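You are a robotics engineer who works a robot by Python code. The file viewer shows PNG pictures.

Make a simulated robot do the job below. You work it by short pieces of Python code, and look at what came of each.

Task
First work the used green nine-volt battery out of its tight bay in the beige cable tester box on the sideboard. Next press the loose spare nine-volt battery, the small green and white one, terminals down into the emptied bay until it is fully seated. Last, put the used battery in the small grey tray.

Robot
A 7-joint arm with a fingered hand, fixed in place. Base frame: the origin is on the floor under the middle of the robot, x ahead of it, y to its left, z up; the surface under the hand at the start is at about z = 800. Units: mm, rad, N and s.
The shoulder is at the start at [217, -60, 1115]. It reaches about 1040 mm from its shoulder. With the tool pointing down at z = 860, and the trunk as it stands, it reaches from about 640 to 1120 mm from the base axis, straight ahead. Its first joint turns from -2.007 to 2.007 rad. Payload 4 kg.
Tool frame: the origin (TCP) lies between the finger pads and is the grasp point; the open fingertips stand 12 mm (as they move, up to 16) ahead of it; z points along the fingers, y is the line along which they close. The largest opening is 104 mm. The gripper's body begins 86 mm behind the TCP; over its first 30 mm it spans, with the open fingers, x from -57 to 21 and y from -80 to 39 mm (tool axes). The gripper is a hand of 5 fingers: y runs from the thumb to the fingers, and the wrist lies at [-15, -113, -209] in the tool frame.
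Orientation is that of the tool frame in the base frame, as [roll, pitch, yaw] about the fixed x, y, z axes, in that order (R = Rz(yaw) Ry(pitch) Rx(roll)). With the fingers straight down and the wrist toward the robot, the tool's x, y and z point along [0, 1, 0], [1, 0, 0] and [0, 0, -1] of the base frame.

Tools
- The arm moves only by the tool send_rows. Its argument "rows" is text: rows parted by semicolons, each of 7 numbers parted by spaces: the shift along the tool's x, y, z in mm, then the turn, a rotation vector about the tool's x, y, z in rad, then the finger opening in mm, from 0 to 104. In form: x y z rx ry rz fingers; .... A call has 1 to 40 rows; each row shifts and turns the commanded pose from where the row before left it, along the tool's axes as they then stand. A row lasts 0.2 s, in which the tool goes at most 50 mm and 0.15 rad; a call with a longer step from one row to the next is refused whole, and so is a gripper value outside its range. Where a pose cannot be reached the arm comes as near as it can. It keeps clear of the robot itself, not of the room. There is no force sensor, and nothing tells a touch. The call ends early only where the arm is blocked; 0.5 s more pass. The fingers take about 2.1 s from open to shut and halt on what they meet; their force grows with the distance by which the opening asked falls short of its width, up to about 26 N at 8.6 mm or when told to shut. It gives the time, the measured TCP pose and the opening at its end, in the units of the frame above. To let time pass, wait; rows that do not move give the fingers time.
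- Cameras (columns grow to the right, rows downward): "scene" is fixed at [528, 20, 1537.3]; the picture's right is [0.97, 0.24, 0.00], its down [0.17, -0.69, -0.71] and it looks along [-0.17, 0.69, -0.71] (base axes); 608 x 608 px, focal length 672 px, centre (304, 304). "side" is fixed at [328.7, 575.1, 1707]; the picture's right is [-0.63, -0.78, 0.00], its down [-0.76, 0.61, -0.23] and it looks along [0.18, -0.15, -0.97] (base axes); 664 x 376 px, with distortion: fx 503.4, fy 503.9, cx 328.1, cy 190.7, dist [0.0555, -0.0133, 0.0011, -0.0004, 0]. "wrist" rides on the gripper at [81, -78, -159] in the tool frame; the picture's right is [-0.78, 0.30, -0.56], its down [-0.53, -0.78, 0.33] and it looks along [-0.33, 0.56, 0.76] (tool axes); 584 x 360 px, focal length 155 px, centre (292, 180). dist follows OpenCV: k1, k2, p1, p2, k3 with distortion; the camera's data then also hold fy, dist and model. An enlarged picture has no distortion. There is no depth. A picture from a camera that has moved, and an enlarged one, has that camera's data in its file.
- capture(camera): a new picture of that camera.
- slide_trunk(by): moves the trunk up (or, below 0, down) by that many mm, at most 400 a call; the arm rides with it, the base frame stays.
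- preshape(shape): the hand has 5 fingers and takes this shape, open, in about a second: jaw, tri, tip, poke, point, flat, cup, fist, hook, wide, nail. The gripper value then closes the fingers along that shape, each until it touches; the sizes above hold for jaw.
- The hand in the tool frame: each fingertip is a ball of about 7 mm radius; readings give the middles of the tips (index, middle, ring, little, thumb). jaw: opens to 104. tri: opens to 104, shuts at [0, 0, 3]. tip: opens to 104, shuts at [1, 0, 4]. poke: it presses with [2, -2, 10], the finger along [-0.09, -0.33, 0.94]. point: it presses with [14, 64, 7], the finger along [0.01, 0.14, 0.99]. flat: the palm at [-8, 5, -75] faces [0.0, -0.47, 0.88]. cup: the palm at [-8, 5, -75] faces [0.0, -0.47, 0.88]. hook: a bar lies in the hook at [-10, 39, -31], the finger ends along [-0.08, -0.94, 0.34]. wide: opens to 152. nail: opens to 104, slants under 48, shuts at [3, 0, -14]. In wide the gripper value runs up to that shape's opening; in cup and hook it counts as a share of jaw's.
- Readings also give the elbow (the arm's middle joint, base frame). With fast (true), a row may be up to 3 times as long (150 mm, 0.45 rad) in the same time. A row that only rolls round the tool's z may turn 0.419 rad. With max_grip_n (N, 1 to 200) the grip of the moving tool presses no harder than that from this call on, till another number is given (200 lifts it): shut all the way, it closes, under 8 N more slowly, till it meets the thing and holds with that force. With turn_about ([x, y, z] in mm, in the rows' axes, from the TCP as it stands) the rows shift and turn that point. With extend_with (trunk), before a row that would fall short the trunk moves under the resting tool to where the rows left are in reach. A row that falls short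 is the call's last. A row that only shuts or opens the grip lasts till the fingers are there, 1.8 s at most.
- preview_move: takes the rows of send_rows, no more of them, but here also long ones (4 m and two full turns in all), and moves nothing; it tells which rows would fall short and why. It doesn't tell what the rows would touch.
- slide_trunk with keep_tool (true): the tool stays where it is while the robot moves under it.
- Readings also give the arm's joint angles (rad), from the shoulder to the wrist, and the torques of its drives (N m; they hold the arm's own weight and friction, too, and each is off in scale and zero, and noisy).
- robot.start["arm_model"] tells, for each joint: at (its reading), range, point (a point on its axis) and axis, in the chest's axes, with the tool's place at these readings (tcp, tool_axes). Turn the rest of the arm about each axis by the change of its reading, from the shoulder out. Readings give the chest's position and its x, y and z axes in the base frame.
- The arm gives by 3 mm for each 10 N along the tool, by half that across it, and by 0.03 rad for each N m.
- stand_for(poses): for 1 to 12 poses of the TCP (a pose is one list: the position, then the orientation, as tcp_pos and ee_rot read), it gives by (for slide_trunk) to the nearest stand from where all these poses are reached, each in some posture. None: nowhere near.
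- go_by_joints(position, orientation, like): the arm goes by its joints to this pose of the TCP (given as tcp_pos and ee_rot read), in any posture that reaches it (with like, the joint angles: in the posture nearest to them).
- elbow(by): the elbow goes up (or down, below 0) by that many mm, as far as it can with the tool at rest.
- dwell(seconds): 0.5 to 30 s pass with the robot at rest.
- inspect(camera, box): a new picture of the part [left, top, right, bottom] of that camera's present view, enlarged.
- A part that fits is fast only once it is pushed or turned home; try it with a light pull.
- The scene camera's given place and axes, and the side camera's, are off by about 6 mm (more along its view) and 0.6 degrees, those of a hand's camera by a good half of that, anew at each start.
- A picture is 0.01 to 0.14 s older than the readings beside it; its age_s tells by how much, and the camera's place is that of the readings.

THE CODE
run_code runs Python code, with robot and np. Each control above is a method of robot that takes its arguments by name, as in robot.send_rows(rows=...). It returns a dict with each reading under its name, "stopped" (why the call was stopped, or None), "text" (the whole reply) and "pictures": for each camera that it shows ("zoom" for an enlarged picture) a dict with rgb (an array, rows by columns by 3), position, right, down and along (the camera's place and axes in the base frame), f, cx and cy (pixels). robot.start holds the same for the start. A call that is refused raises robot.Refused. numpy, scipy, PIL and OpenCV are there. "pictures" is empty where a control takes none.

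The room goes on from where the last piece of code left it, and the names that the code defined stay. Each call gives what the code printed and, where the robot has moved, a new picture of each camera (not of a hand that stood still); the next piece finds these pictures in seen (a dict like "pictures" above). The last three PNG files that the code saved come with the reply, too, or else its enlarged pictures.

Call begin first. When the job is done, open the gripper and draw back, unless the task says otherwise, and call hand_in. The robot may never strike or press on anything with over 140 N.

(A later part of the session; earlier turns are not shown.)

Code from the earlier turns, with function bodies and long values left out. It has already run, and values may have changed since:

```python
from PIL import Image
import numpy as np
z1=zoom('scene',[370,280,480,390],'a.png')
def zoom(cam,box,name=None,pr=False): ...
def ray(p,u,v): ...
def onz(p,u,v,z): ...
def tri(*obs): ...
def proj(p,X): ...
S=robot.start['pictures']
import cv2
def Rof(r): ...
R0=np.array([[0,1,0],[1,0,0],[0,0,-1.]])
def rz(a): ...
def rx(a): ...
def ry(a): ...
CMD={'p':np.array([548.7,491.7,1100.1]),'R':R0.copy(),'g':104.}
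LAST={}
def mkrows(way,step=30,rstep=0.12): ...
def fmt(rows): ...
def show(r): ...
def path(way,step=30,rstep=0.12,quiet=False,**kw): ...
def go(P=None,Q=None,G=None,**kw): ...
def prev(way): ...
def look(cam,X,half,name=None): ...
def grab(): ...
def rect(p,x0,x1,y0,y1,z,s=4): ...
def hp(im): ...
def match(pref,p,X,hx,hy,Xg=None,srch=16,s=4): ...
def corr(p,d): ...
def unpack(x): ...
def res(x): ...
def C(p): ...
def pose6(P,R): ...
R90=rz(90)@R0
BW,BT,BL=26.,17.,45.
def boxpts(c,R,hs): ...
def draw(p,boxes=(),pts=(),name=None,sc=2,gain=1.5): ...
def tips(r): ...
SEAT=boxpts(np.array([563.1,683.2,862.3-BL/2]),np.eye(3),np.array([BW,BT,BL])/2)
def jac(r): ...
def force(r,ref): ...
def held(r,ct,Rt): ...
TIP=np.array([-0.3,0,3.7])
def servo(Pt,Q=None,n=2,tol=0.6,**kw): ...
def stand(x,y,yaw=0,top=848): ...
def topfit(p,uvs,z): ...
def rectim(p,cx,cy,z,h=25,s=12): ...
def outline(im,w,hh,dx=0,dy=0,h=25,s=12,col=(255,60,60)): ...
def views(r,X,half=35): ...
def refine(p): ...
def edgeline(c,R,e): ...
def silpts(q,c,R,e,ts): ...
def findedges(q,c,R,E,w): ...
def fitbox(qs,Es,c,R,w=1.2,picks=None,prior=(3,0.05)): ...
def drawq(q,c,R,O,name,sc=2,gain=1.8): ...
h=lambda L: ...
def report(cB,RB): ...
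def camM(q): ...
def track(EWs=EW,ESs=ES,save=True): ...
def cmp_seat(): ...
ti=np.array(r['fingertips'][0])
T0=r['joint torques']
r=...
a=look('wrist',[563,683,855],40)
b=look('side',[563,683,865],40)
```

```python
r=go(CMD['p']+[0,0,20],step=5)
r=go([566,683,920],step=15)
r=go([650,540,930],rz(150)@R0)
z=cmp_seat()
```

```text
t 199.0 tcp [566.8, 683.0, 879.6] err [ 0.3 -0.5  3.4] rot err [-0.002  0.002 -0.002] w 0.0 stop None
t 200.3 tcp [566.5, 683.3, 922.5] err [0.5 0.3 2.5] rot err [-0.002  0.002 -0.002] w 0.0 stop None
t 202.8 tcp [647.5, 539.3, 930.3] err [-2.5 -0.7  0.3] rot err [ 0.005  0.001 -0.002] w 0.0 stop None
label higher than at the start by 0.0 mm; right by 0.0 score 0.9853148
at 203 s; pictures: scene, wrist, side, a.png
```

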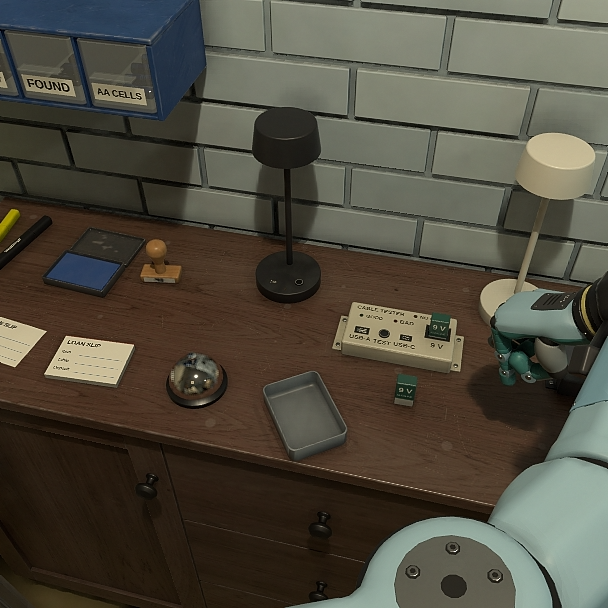

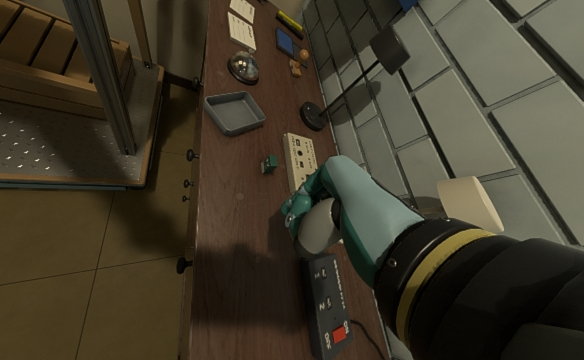

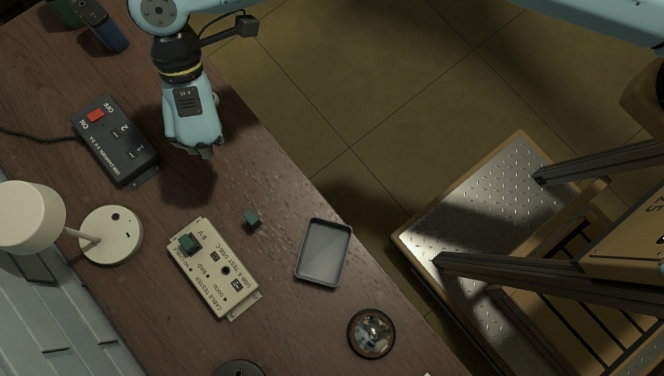

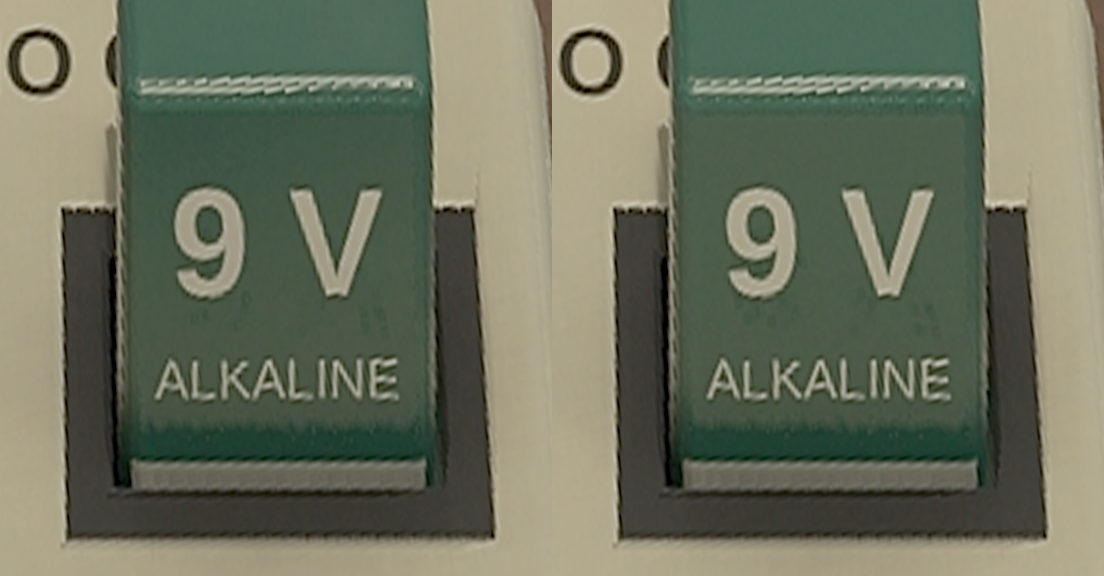

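```python
TS=look('scene',[408,516,810],80); TD=look('side',[408,516,810],75)
UZ1=look('scene',[533,575,825],35); UZ2=look('side',[533,575,830],30)
ims=[rectim(p,408,516,822,h=75,s=4) for p in (TS,TD)]
ims2=[outline(rectim(p,532,574,848),BW,BT) for p in (UZ1,UZ2)]
Image.fromarray(np.vstack([np.hstack(ims),np.hstack(ims2)])).save('a.png')
```

```text
at 203 s; pictures: a.png
```

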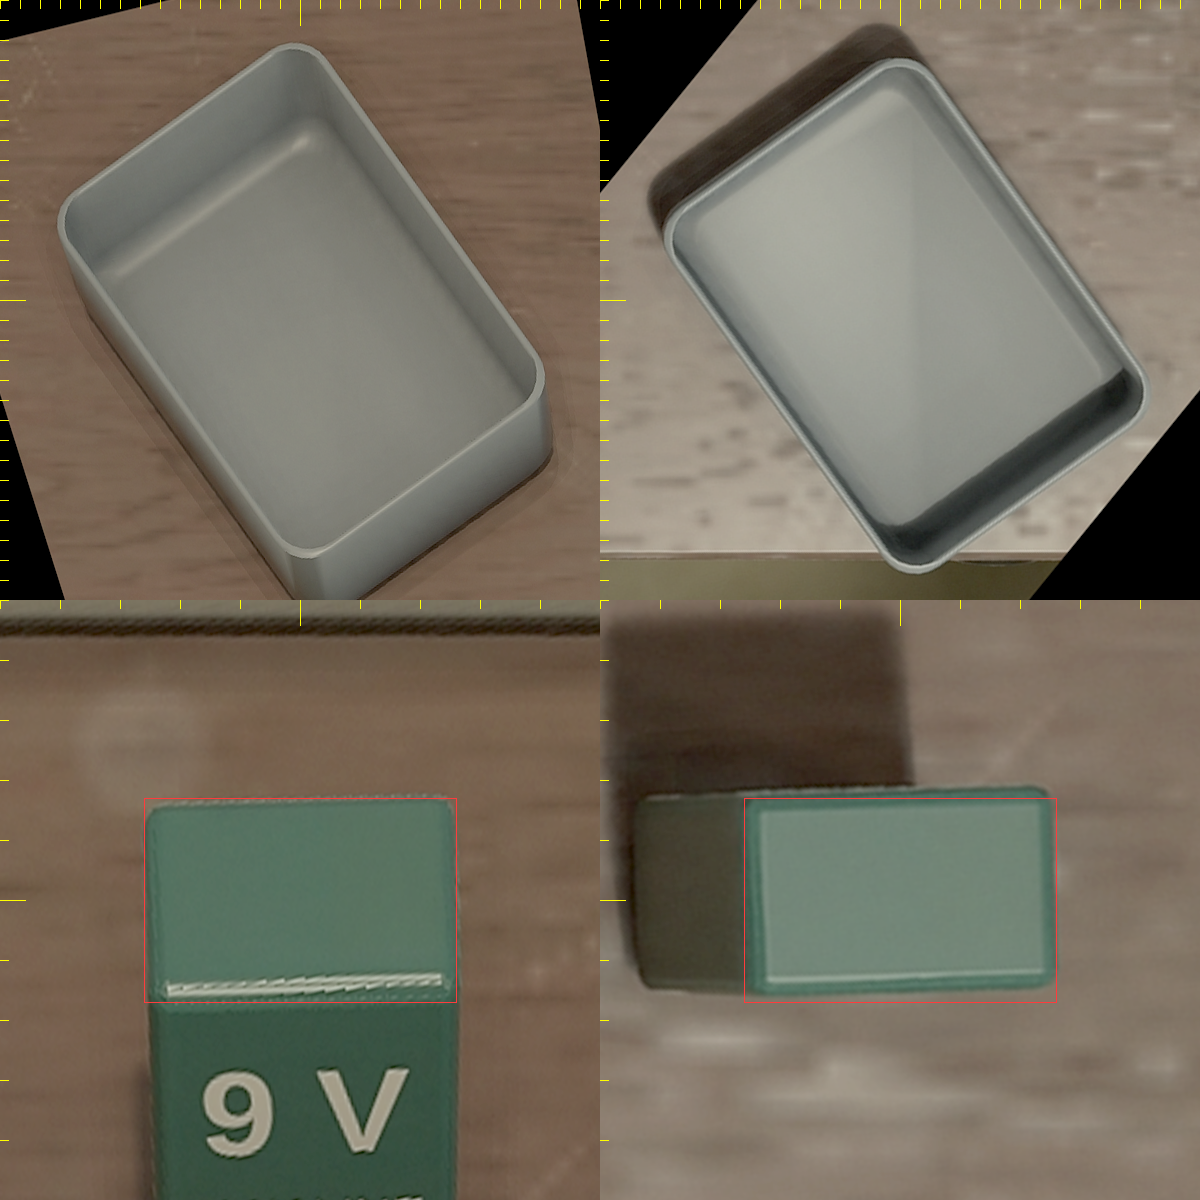

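```python
BETA=52
RU=rz(1.7)@rx(BETA)@R0
RT=rz(125.4)@rx(BETA-90)@R0
TR=np.array([409.3,512.4,802.]); fw=rz(125.4)@np.array([0,-1,0.])
pu=np.array([532,574.7,834])-RU@TIP
pt=TR+[0,0,9]-2*fw-RT@TIP
way=[([600,540,950],rz(80)@R0,0),([540,550,930],rz(10)@rx(25)@R0,0),(pu+[0,-25,60],RU,0)]
pv=prev(way+[(pu,RU,0),(pu+[0,0,80],RU,0),([470,540,930],rz(60)@R0,0),(pt+[0,0,80],RT,0),(pt,RT,0)])
r=path(way)
r=robot.preshape(shape='tip')
r=go(G=52)
r=go(pu+[0,-15,25],step=12)
print(r['joint angles'],r['elbow'],tips(r).round(1))
UB=stand(532,574.7,1.7)
a=look('wrist',[532,575,840],50); draw(a,[UB],tips(r),'a.png')
```

```text
every row is in reach
fingertips at the last pose, as now bent (base frame): [[405.0, 509.0, 812.0], [389.0, 493.0, 858.0], [397.0, 495.0, 874.0], [403.0, 497.0, 887.0], [382.0, 489.0, 844.0]]
t 209.9 tcp [531.1, 546.0, 898.3] err [-1.  -1.   1.8] rot err [-0.005  0.003  0.002] w 0.0 stop None
t 212.8 tcp [531.1, 546.0, 898.2] err [-1.  -1.   1.7] rot err [-0.005  0.003  0.002] w 51.5 stop None
t 214.0 tcp [531.8, 556.8, 861.3] err [-0.3 -0.2 -0.2] rot err [-0.005  0.005  0.003] w 51.6 stop None
[-1.11, 0.909, 0.03, 1.998, 0.354, -0.838, 1.014] [374.5, 263.0, 1335.7] [[564.2 561.2 858.5]
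 [529.1 514.2 883.8]
 [527.  497.7 875.7]
 [525.9 484.7 871.1]
 [497.  558.9 860.1]]
at 214 s; pictures: scene, wrist, side, a.png
```

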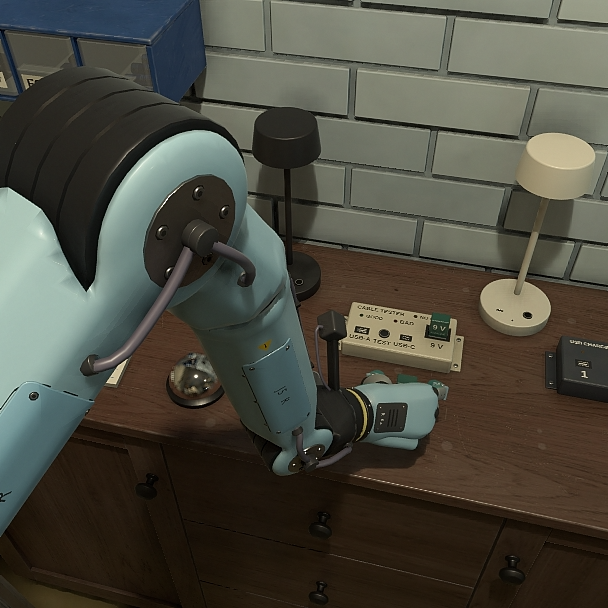

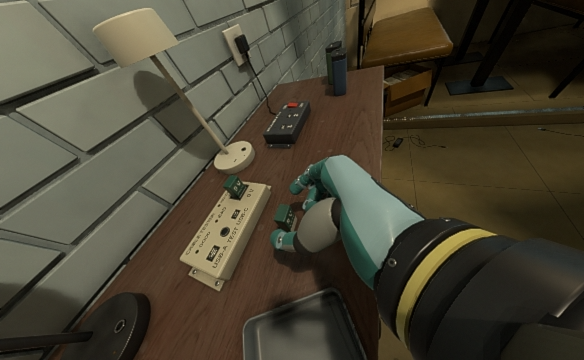

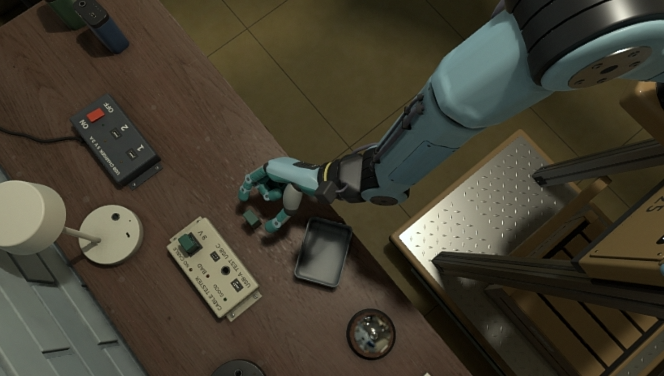

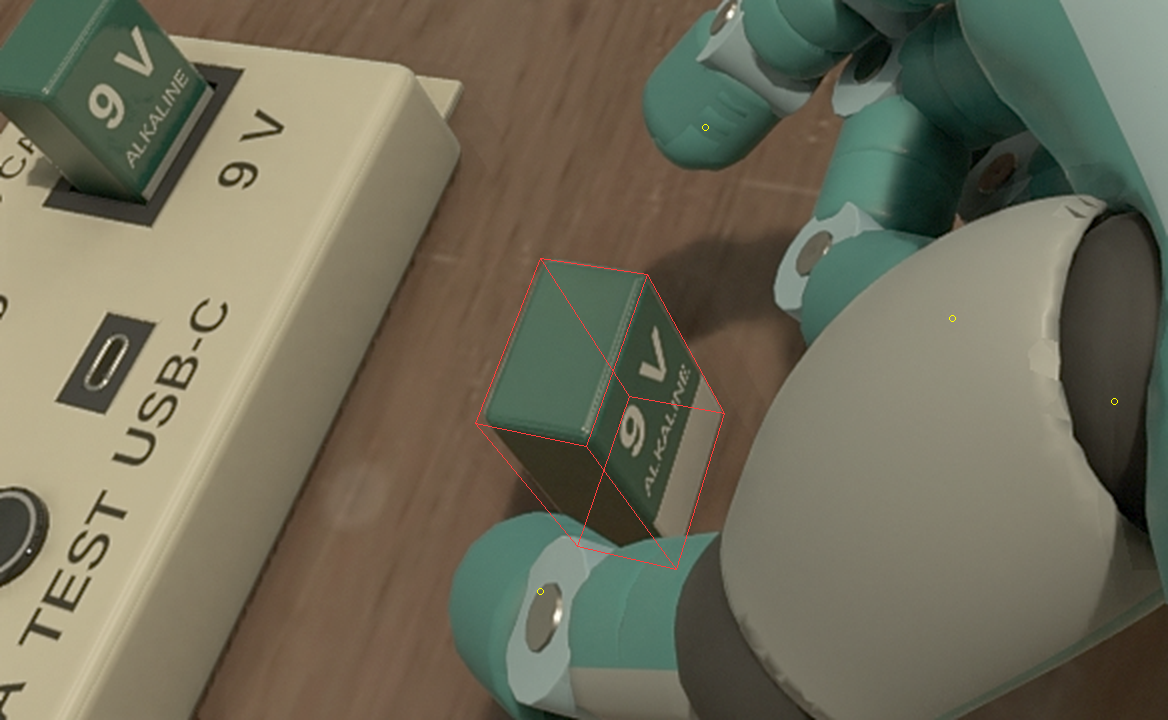

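```python
r=go(pu+[0.7,0,-0.5],G=44,step=7); print(tips(r).round(1)[[0,4]])
t=tips(r)[[0,4]].mean(0); e=t-np.array([532,574.7,834])
if np.abs(e[:2]).max()>1: r=go(CMD['p']-[e[0]*.7,e[1]*.7,0]); print(tips(r).round(1)[[0,4]])
r=go(G=33); print(tips(r).round(1)[[0,4]])
r=go(G=0,max_grip_n=14); r=robot.dwell(seconds=0.5); LAST.update(r); print(r['fingertips'],r['gripper_width'])
RtU=Rof(r).T@rz(1.7); ctU=Rof(r).T@(np.array([532,574.7,848-BL/2])-np.array(r['tcp_pos'])); print(ctU)
a=look('wrist',[532,575,835],40); draw(a,[UB],tips(r),'a.png')
r=go(CMD['p']+[0,0,25],step=6)
a=look('wrist',np.array(r['tcp_pos'])-[0,0,5],40); draw(a,[held(r,ctU,RtU)],tips(r),'b.png')
```

```text
t 215.3 tcp [531.4, 572.0, 836.9] err [-1.4  0.   0.9] rot err [-0.005  0.005  0.003] w 41.9 stop None
[[561.5 576.2 834.2]
 [500.7 573.  835. ]]
t 216.4 tcp [531.4, 572.2, 837.2] err [-1.4  0.2  1.2] rot err [-0.005  0.003  0.002] w 31.0 stop None
[[555.4 575.5 835.2]
 [506.6 574.  835.6]]
t 217.8 tcp [531.4, 572.2, 837.1] err [-1.4  0.2  1.1] rot err [-0.005  0.003  0.002] w 20.0 stop None
[[-0.8, 17.0, 4.1], [-7.6, -3.0, -57.5], [-25.1, -5.4, -63.8], [-37.7, -6.4, -70.4], [0.3, -17.9, 2.6]] 20.0
[-7.571  0.712  9.129]
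t 220.0 tcp [531.7, 571.5, 860.6] err [-1.1 -0.5 -0.4] rot err [-0.005  0.003  0.002] w 20.0 stop None
at 220 s; pictures: scene, wrist, side, a.png, b.png
```

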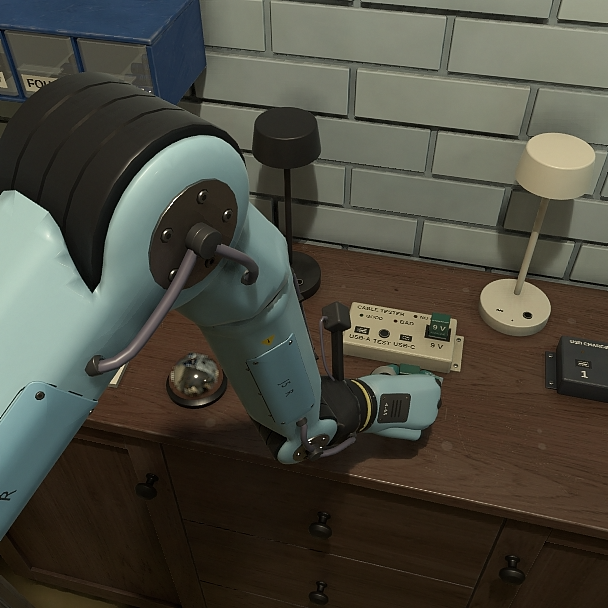

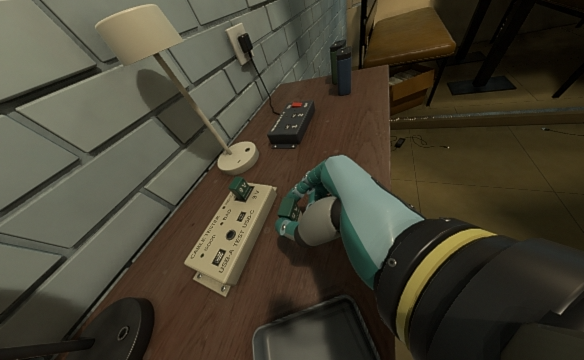

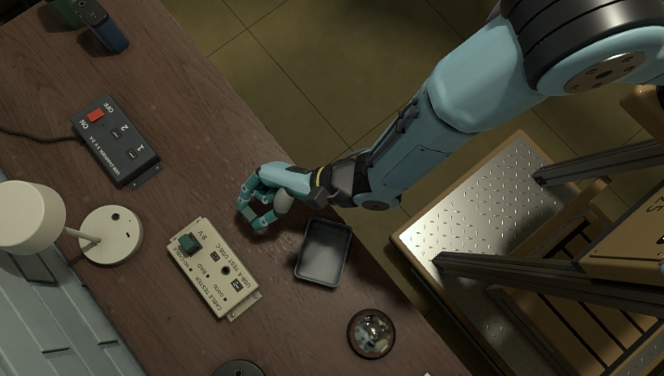

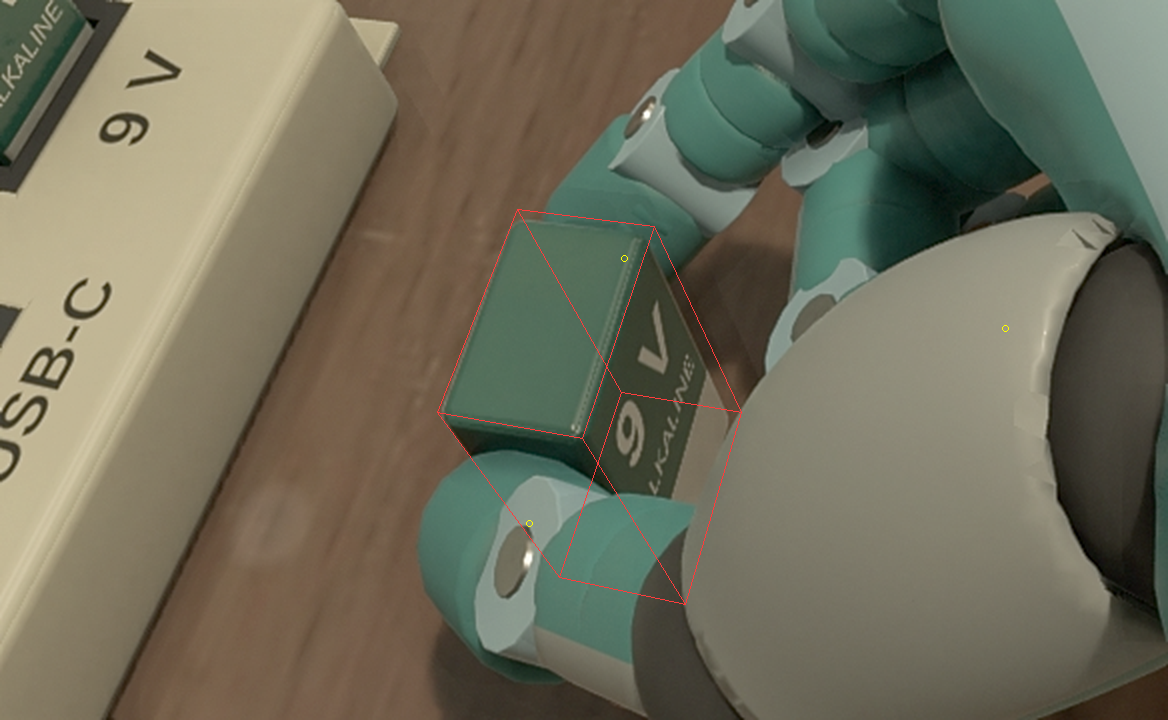

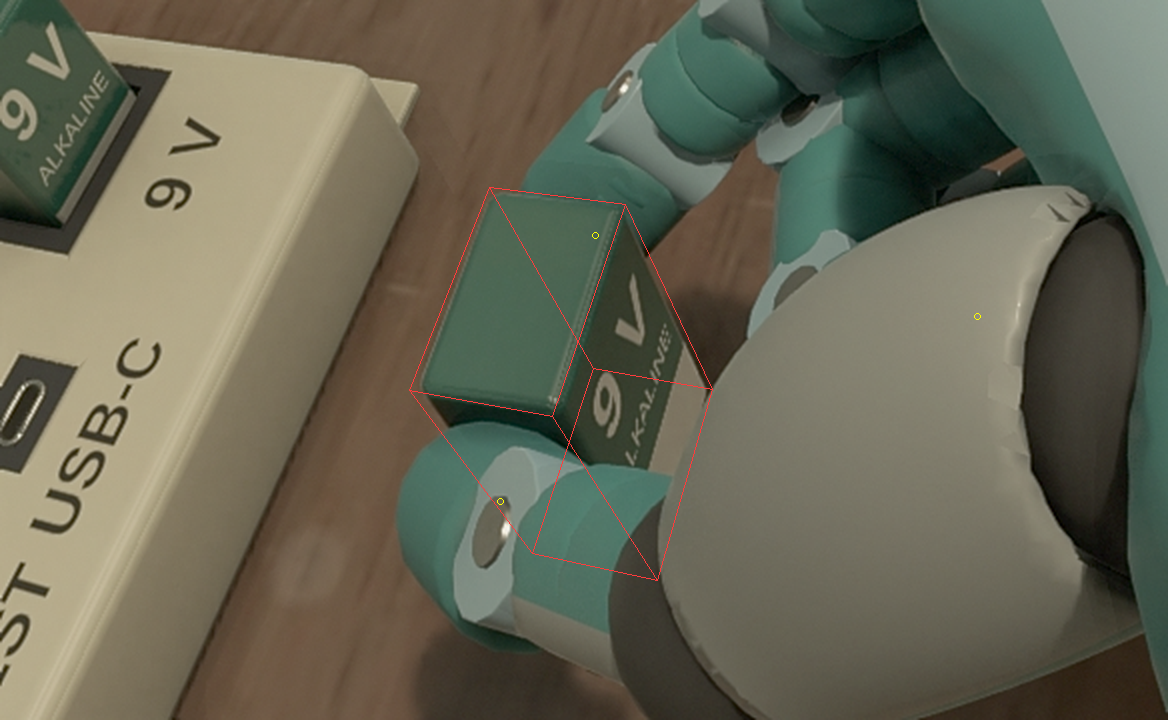

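```python
pt=TR+[0,0,8.5]+4*fw-RT@ctU; print(pt)
r=path([(pu+[0,0,85],RU,None),([470,540,930],rz(60)@R0,None),(pt+[0,0,90],RT,None),(pt+[0,0,42],RT,None)],step=15,rstep=0.09)
print(r['joint angles'],r['elbow'],r['fingertips'])
TRB=boxpts(np.array([409.3,512.4,813.6]),rz(35.4),np.array([40,55,13.6]))
W=views(r,np.array(r['tcp_pos'])-[0,0,15],70)
for p,n in zip(W,'abc'): draw(p,[held(r,ctU,RtU),TRB],tips(r),n+'.png',gain=1.6)
```

```text
[403.529 507.425 813.033]
t 228.2 tcp [406.2, 508.6, 854.1] err [ 2.7  1.2 -0.9] rot err [-0.001  0.001  0.003] w 20.2 stop None
[-1.419, 0.792, -0.257, 2.175, -0.469, -0.777, -0.593] [276.6, 264.3, 1384.0] [[-0.8, 17.0, 4.1], [-8.1, -3.6, -57.4], [-25.2, -5.5, -65.3], [-37.7, -6.4, -70.4], [0.3, -17.9, 2.6]]
at 228 s; pictures: scene, wrist, side, a.png, b.png, c.png
```

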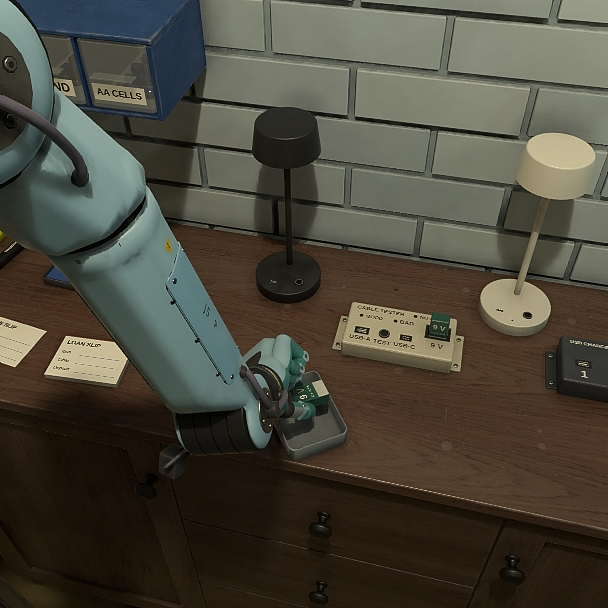

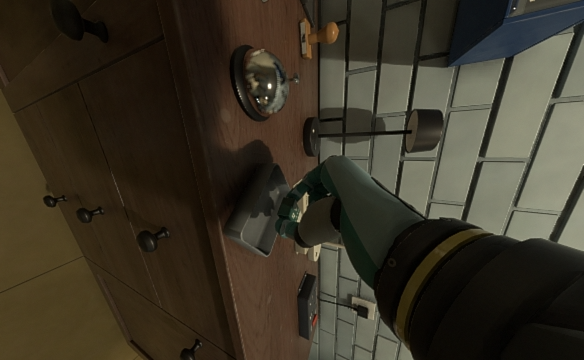

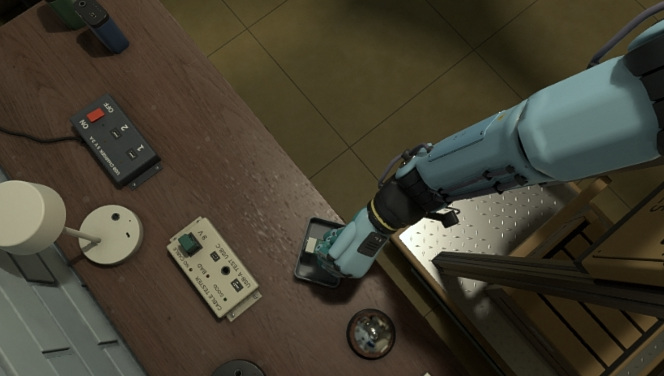

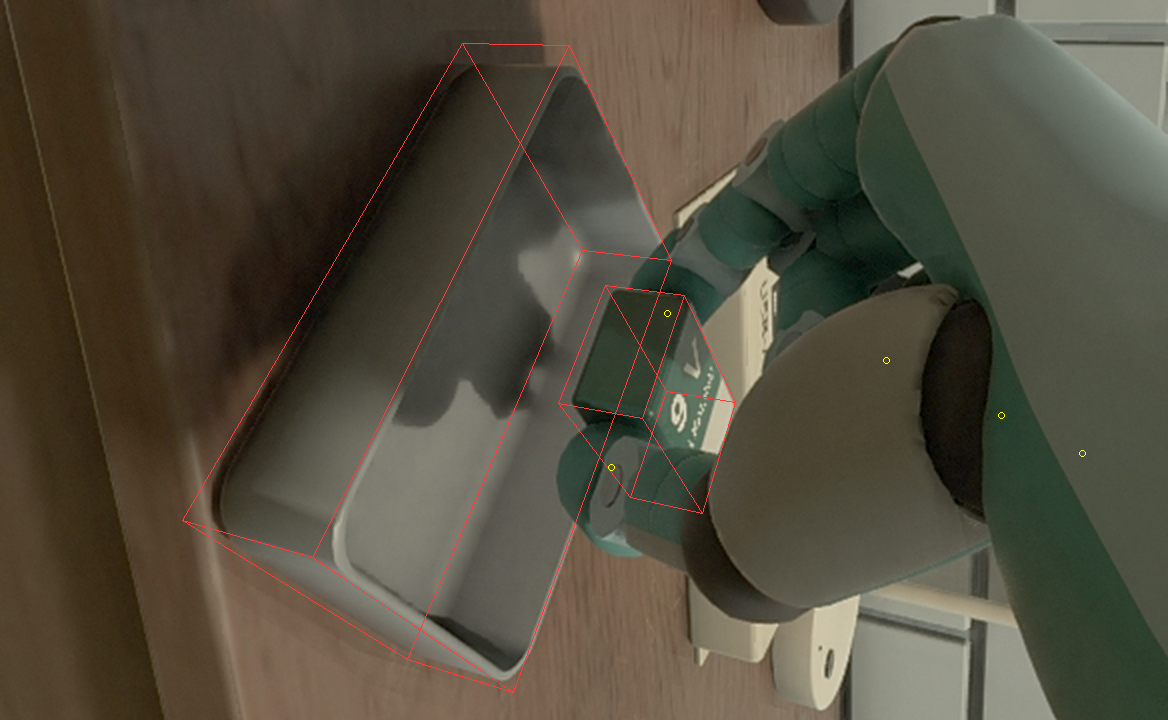

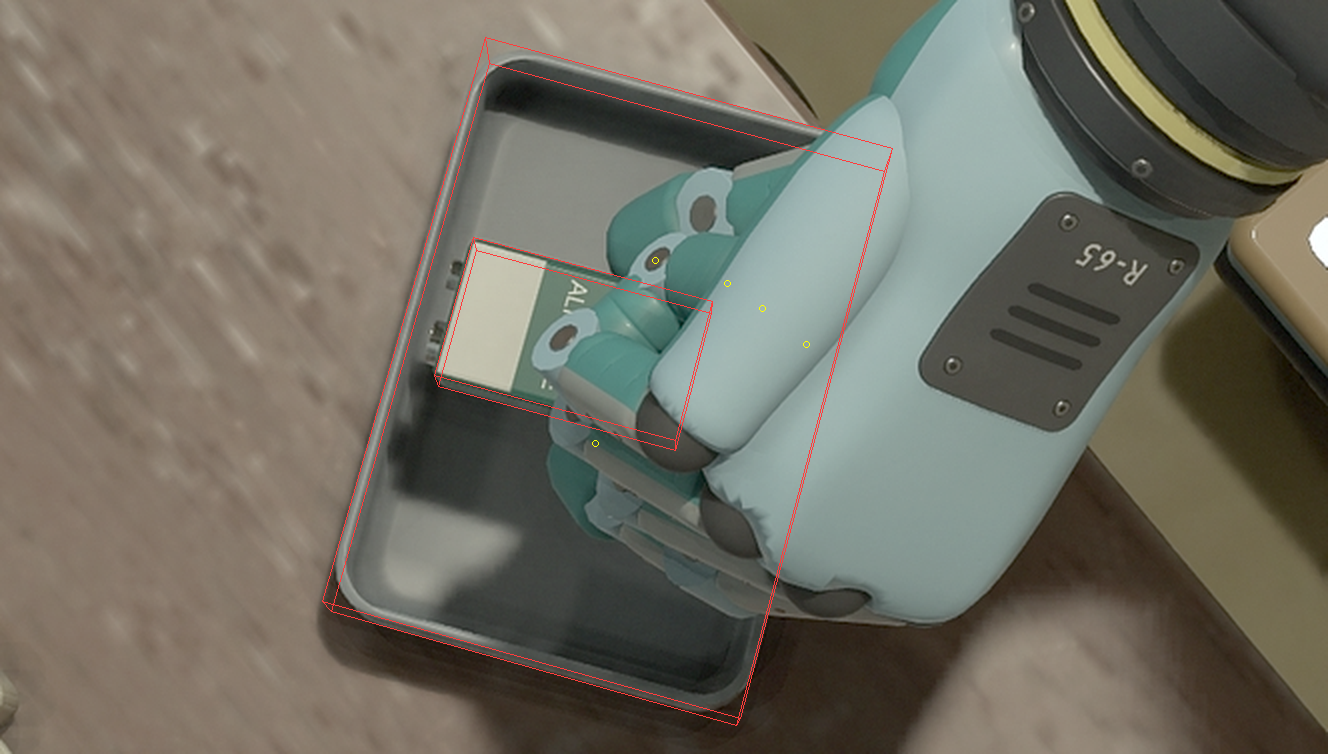

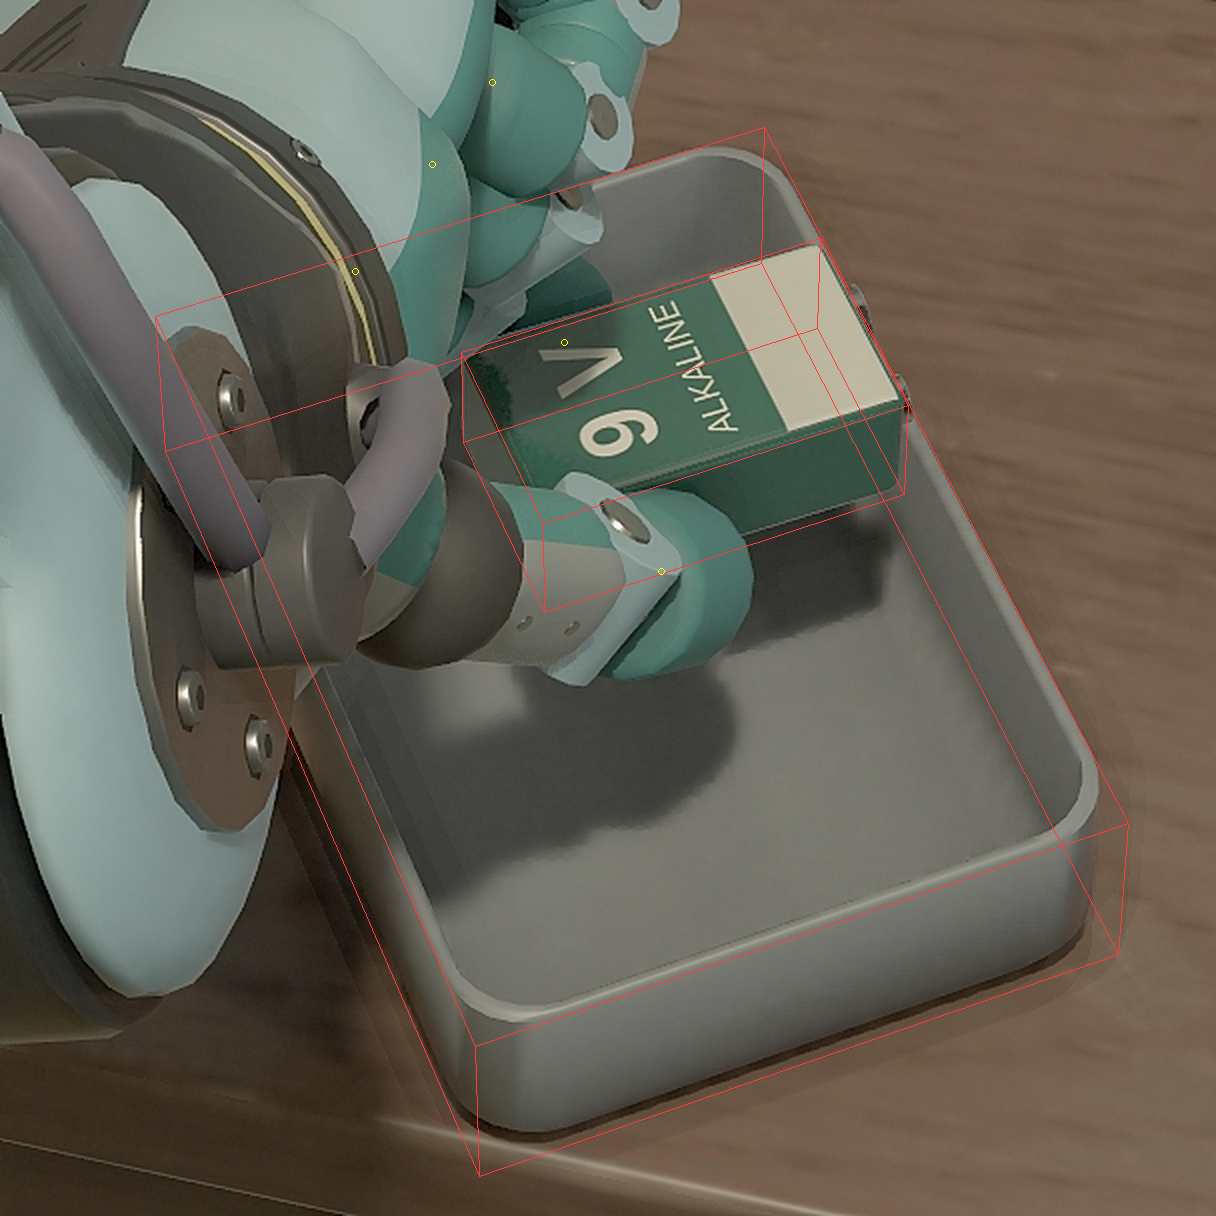

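```python
pt2=pt-4*fw
r=go(pt2+[0,0,30],step=6); r=go(pt2+[0,0,14],step=5); T0=r['joint torques']
for dz in (9,5,3,1.5,0,-1.5):
    r=go(pt2+[0,0,dz]); f=force(r,T0); B=held(r,ctU,RtU); print(f,'bottom',B[:,2].min().round(1),'centre off',(B.mean(0)-TR)[:2].round(1))
    if f[2]<-2.5: break
W=views(r,np.array(r['tcp_pos']),70)
for p,n in zip(W,'abc'): draw(p,[held(r,ctU,RtU),TRB],tips(r),n+'.png',gain=1.6)
```

```text
t 229.1 tcp [402.2, 506.2, 843.4] err [1.9 1.1 0.4] rot err [-0.002 -0.     0.004] w 20.2 stop None
t 230.4 tcp [400.2, 504.4, 825.4] err [-0.1 -0.7 -1.6] rot err [-0.001  0.001  0.003] w 20.2 stop None
t 231.0 tcp [401.4, 506.1, 820.9] err [ 1.1  1.  -1.1] rot err [-0.001  0.001  0.003] w 20.2 stop None
[-0.1 -0.7  0.2] bottom 809.7 centre off [1.1 1. ]
t 231.5 tcp [400.5, 505.1, 817.1] err [ 0.2 -0.  -0.9] rot err [-0.002  0.     0.003] w 20.2 stop None
[-0.3 -0.6  0.2] bottom 805.9 centre off [0.2 0. ]
t 232.4 tcp [400.0, 505.6, 814.9] err [-0.3  0.5 -1.1] rot err [-0.001 -0.     0.004] w 20.2 stop None
[-1.1 -3.4  0.3] bottom 803.7 centre off [-0.3  0.5]
t 232.7 tcp [400.0, 505.8, 814.8] err [-0.3  0.7  0.3] rot err [-0.001 -0.     0.004] w 20.3 stop None
[ 0.1 -1.1 -2.8] bottom 803.6 centre off [-0.3  0.7]
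at 233 s; pictures: scene, wrist, side, a.png, b.png, c.png
```

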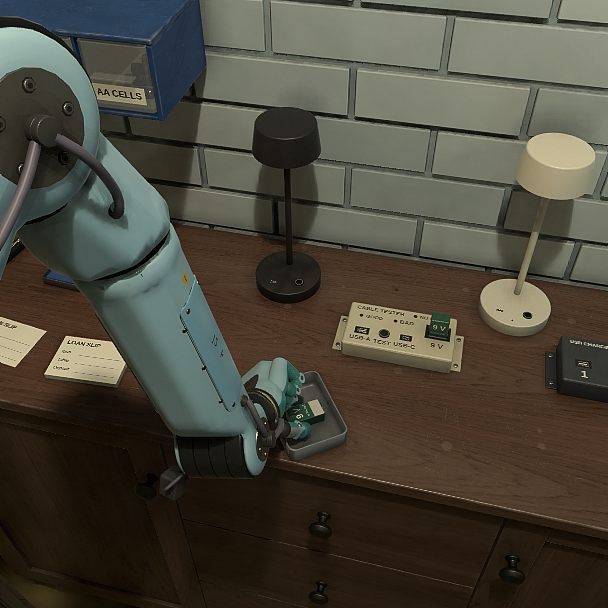

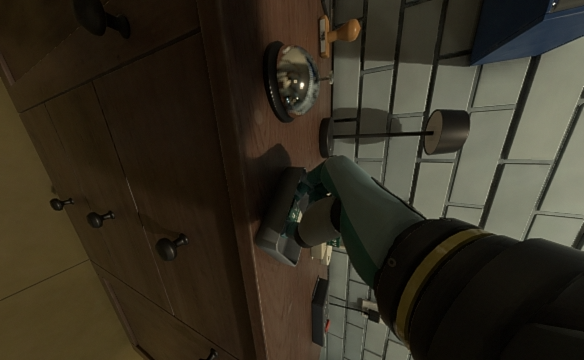

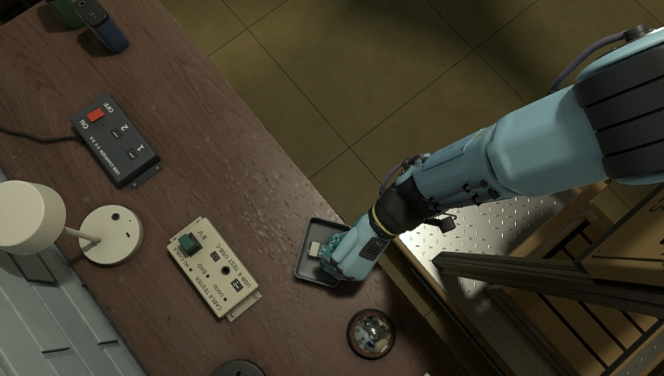

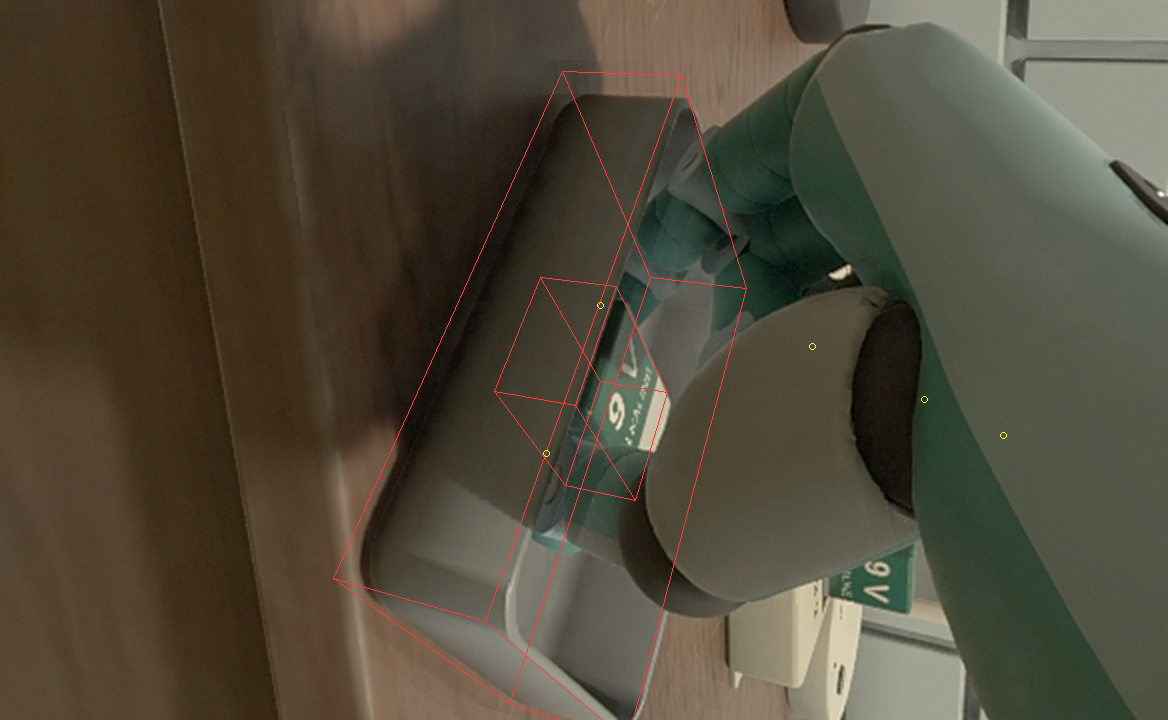

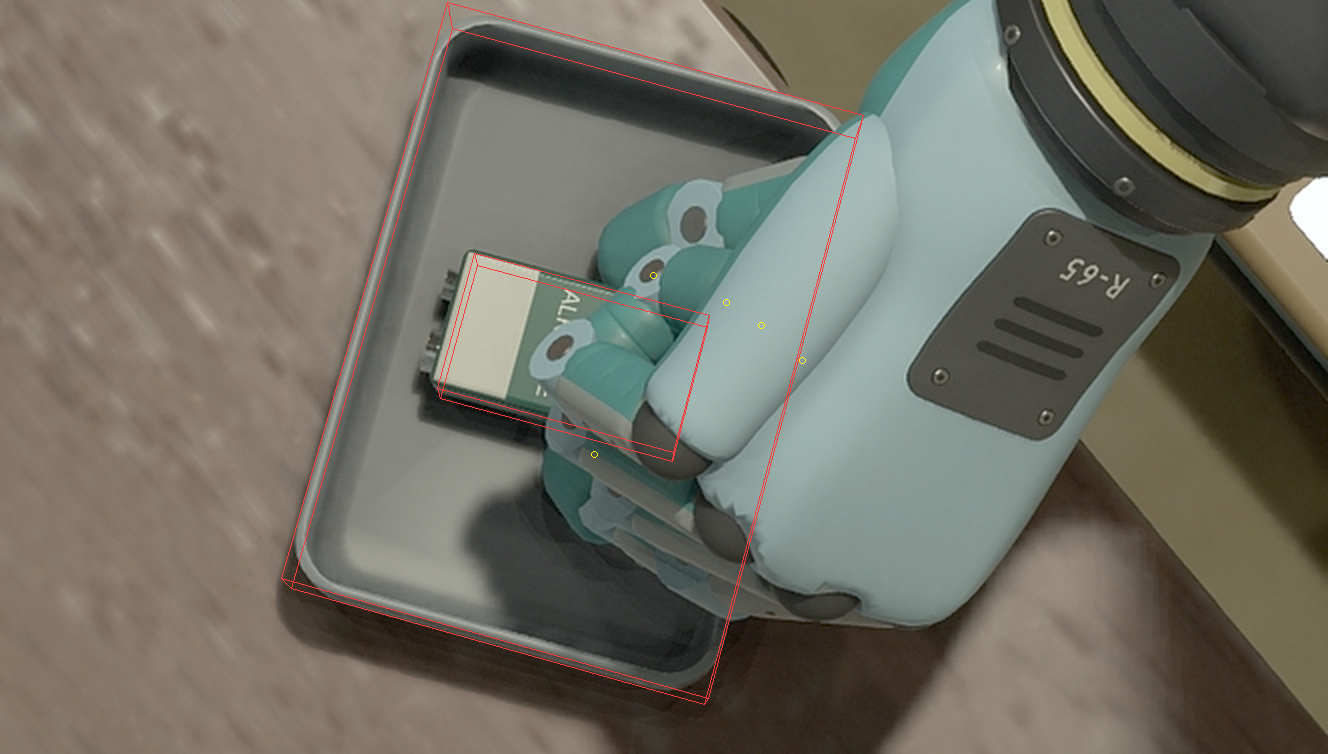

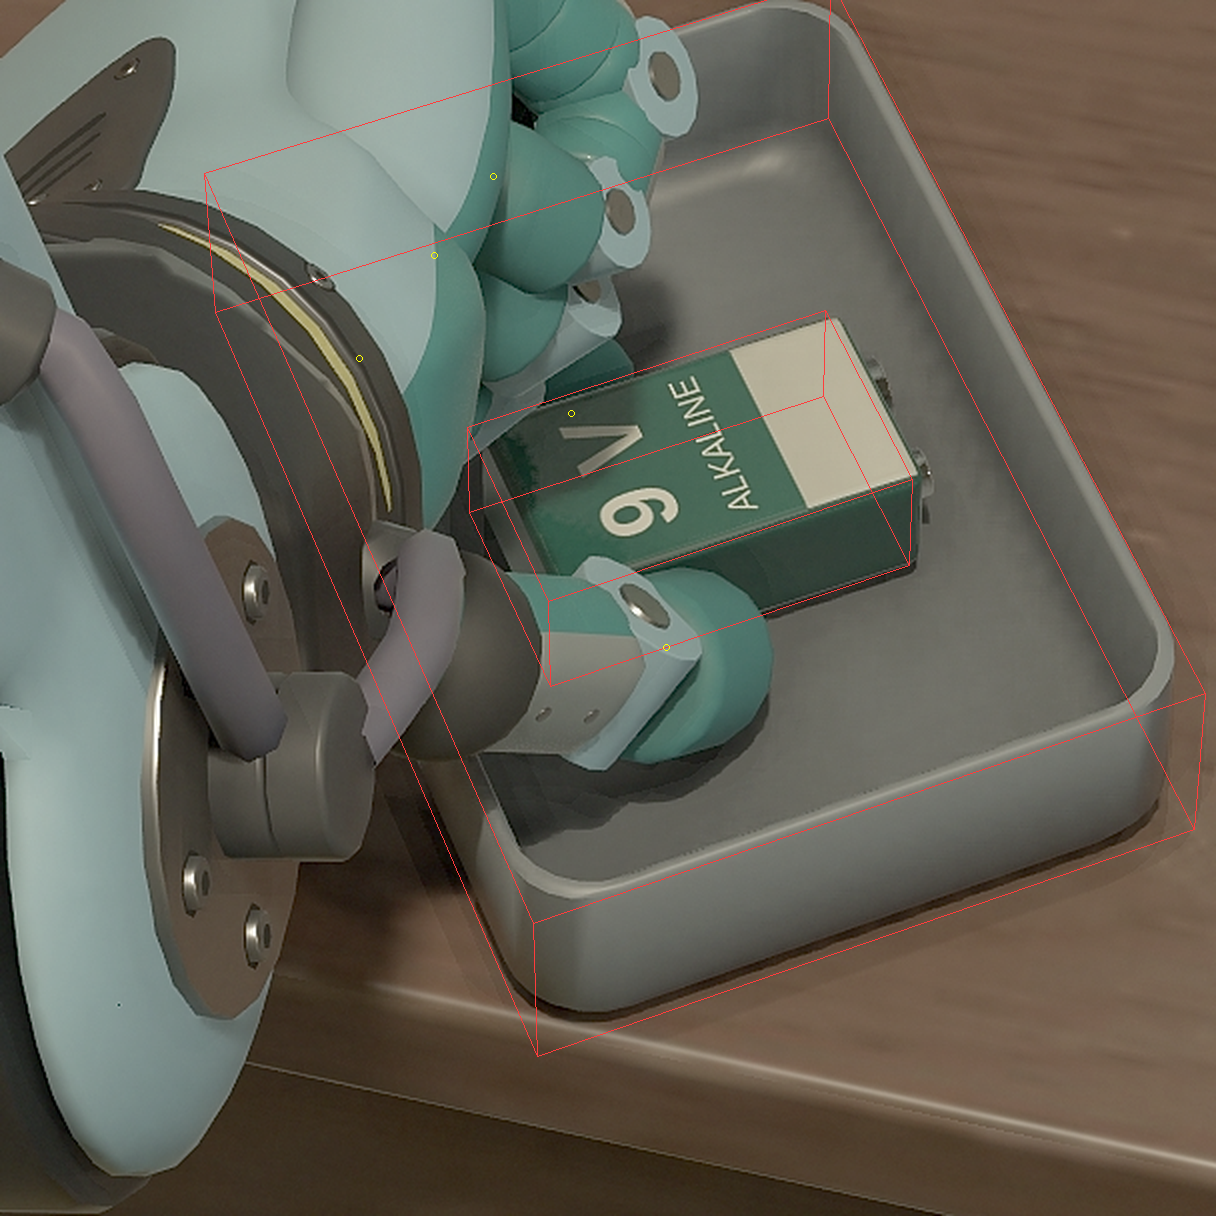

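```python
r=go(CMD['p']+[0,0,0.8],quiet=True)
r=path([(None,None,g) for g in (16,22,28,36)])
r=go(CMD['p']+[0,0,50],step=7)
r=go(CMD['p']+[0,0,60],step=15)
r=path([([500,480,1010],rz(60)@R0,60),([548.7,470,1100],R0,100)],step=25,max_grip_n=200)
r=robot.dwell(seconds=2); LAST.update(r); print(r['text'])
z=cmp_seat()
b=look('scene',[430,540,810],100); draw(b,[TRB],name='b.png',sc=1)
cur=robot.capture(camera='scene')['pictures']['scene']['rgb']; cur2=robot.capture(camera='side')['pictures']['side']['rgb']
d1=np.clip(np.abs(cur.astype(int)-S['scene']['rgb'])*3,0,255).astype(np.uint8); d2=np.clip(np.abs(cur2.astype(int)-S['side']['rgb'])*3,0,255).astype(np.uint8)
im=Image.new('RGB',(608+664,608)); im.paste(Image.fromarray(d1),(0,0)); im.paste(Image.fromarray(d2),(608,0)); im.save('c.png')
```

```text
t 235.1 tcp [401.2, 506.2, 814.8] err [ 0.9  1.1 -0.5] rot err [-0.001 -0.     0.004] w 37.3 stop None
t 237.1 tcp [399.2, 503.2, 864.5] err [-1.1 -1.9 -0.8] rot err [-0.001 -0.     0.004] w 37.3 stop None
t 238.4 tcp [401.1, 503.9, 924.8] err [ 0.8 -1.2 -0.5] rot err [-0.001 -0.     0.004] w 37.3 stop None
t 243.6 tcp [548.5, 471.8, 1098.0] err [-0.2  1.8 -2. ] rot err [0.005 0.001 0.001] w 94.0 stop None
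t: 245.6
tcp_pos: [548.5, 471.9, 1098.0]
ee_rot: [-3.141, -0.003, 1.572]
gripper_width: 94.0
shape: tip
fingertips: [[0.2, 55.2, 3.0], [-7.9, -3.7, -47.8], [-24.9, -7.2, -55.0], [-36.6, -7.9, -61.3], [0.2, -57.6, 1.2]]
joint angles: [-1.539, 0.494, -0.499, 1.695, -0.506, 0.768, 1.452]
joint torques: [-0.44, -28.86, -5.89, -11.27, -0.28, -0.03, -0.32]
elbow: [242.2, 173.0, 1472.5]
trunk travel left (down, up): [-650.0, 260.0]
chest position: [218.2, 1.5, 1113.9]
chest axes: [[1.0, 0.0, -0.0007], [0.0, 1.0, -0.0007], [0.0007, 0.0007, 1.0]]
label higher than at the start by 0.0 mm; right by 0.0 score 0.9854507
at 246 s; pictures: scene, wrist, side, a.png, b.png, c.png
```

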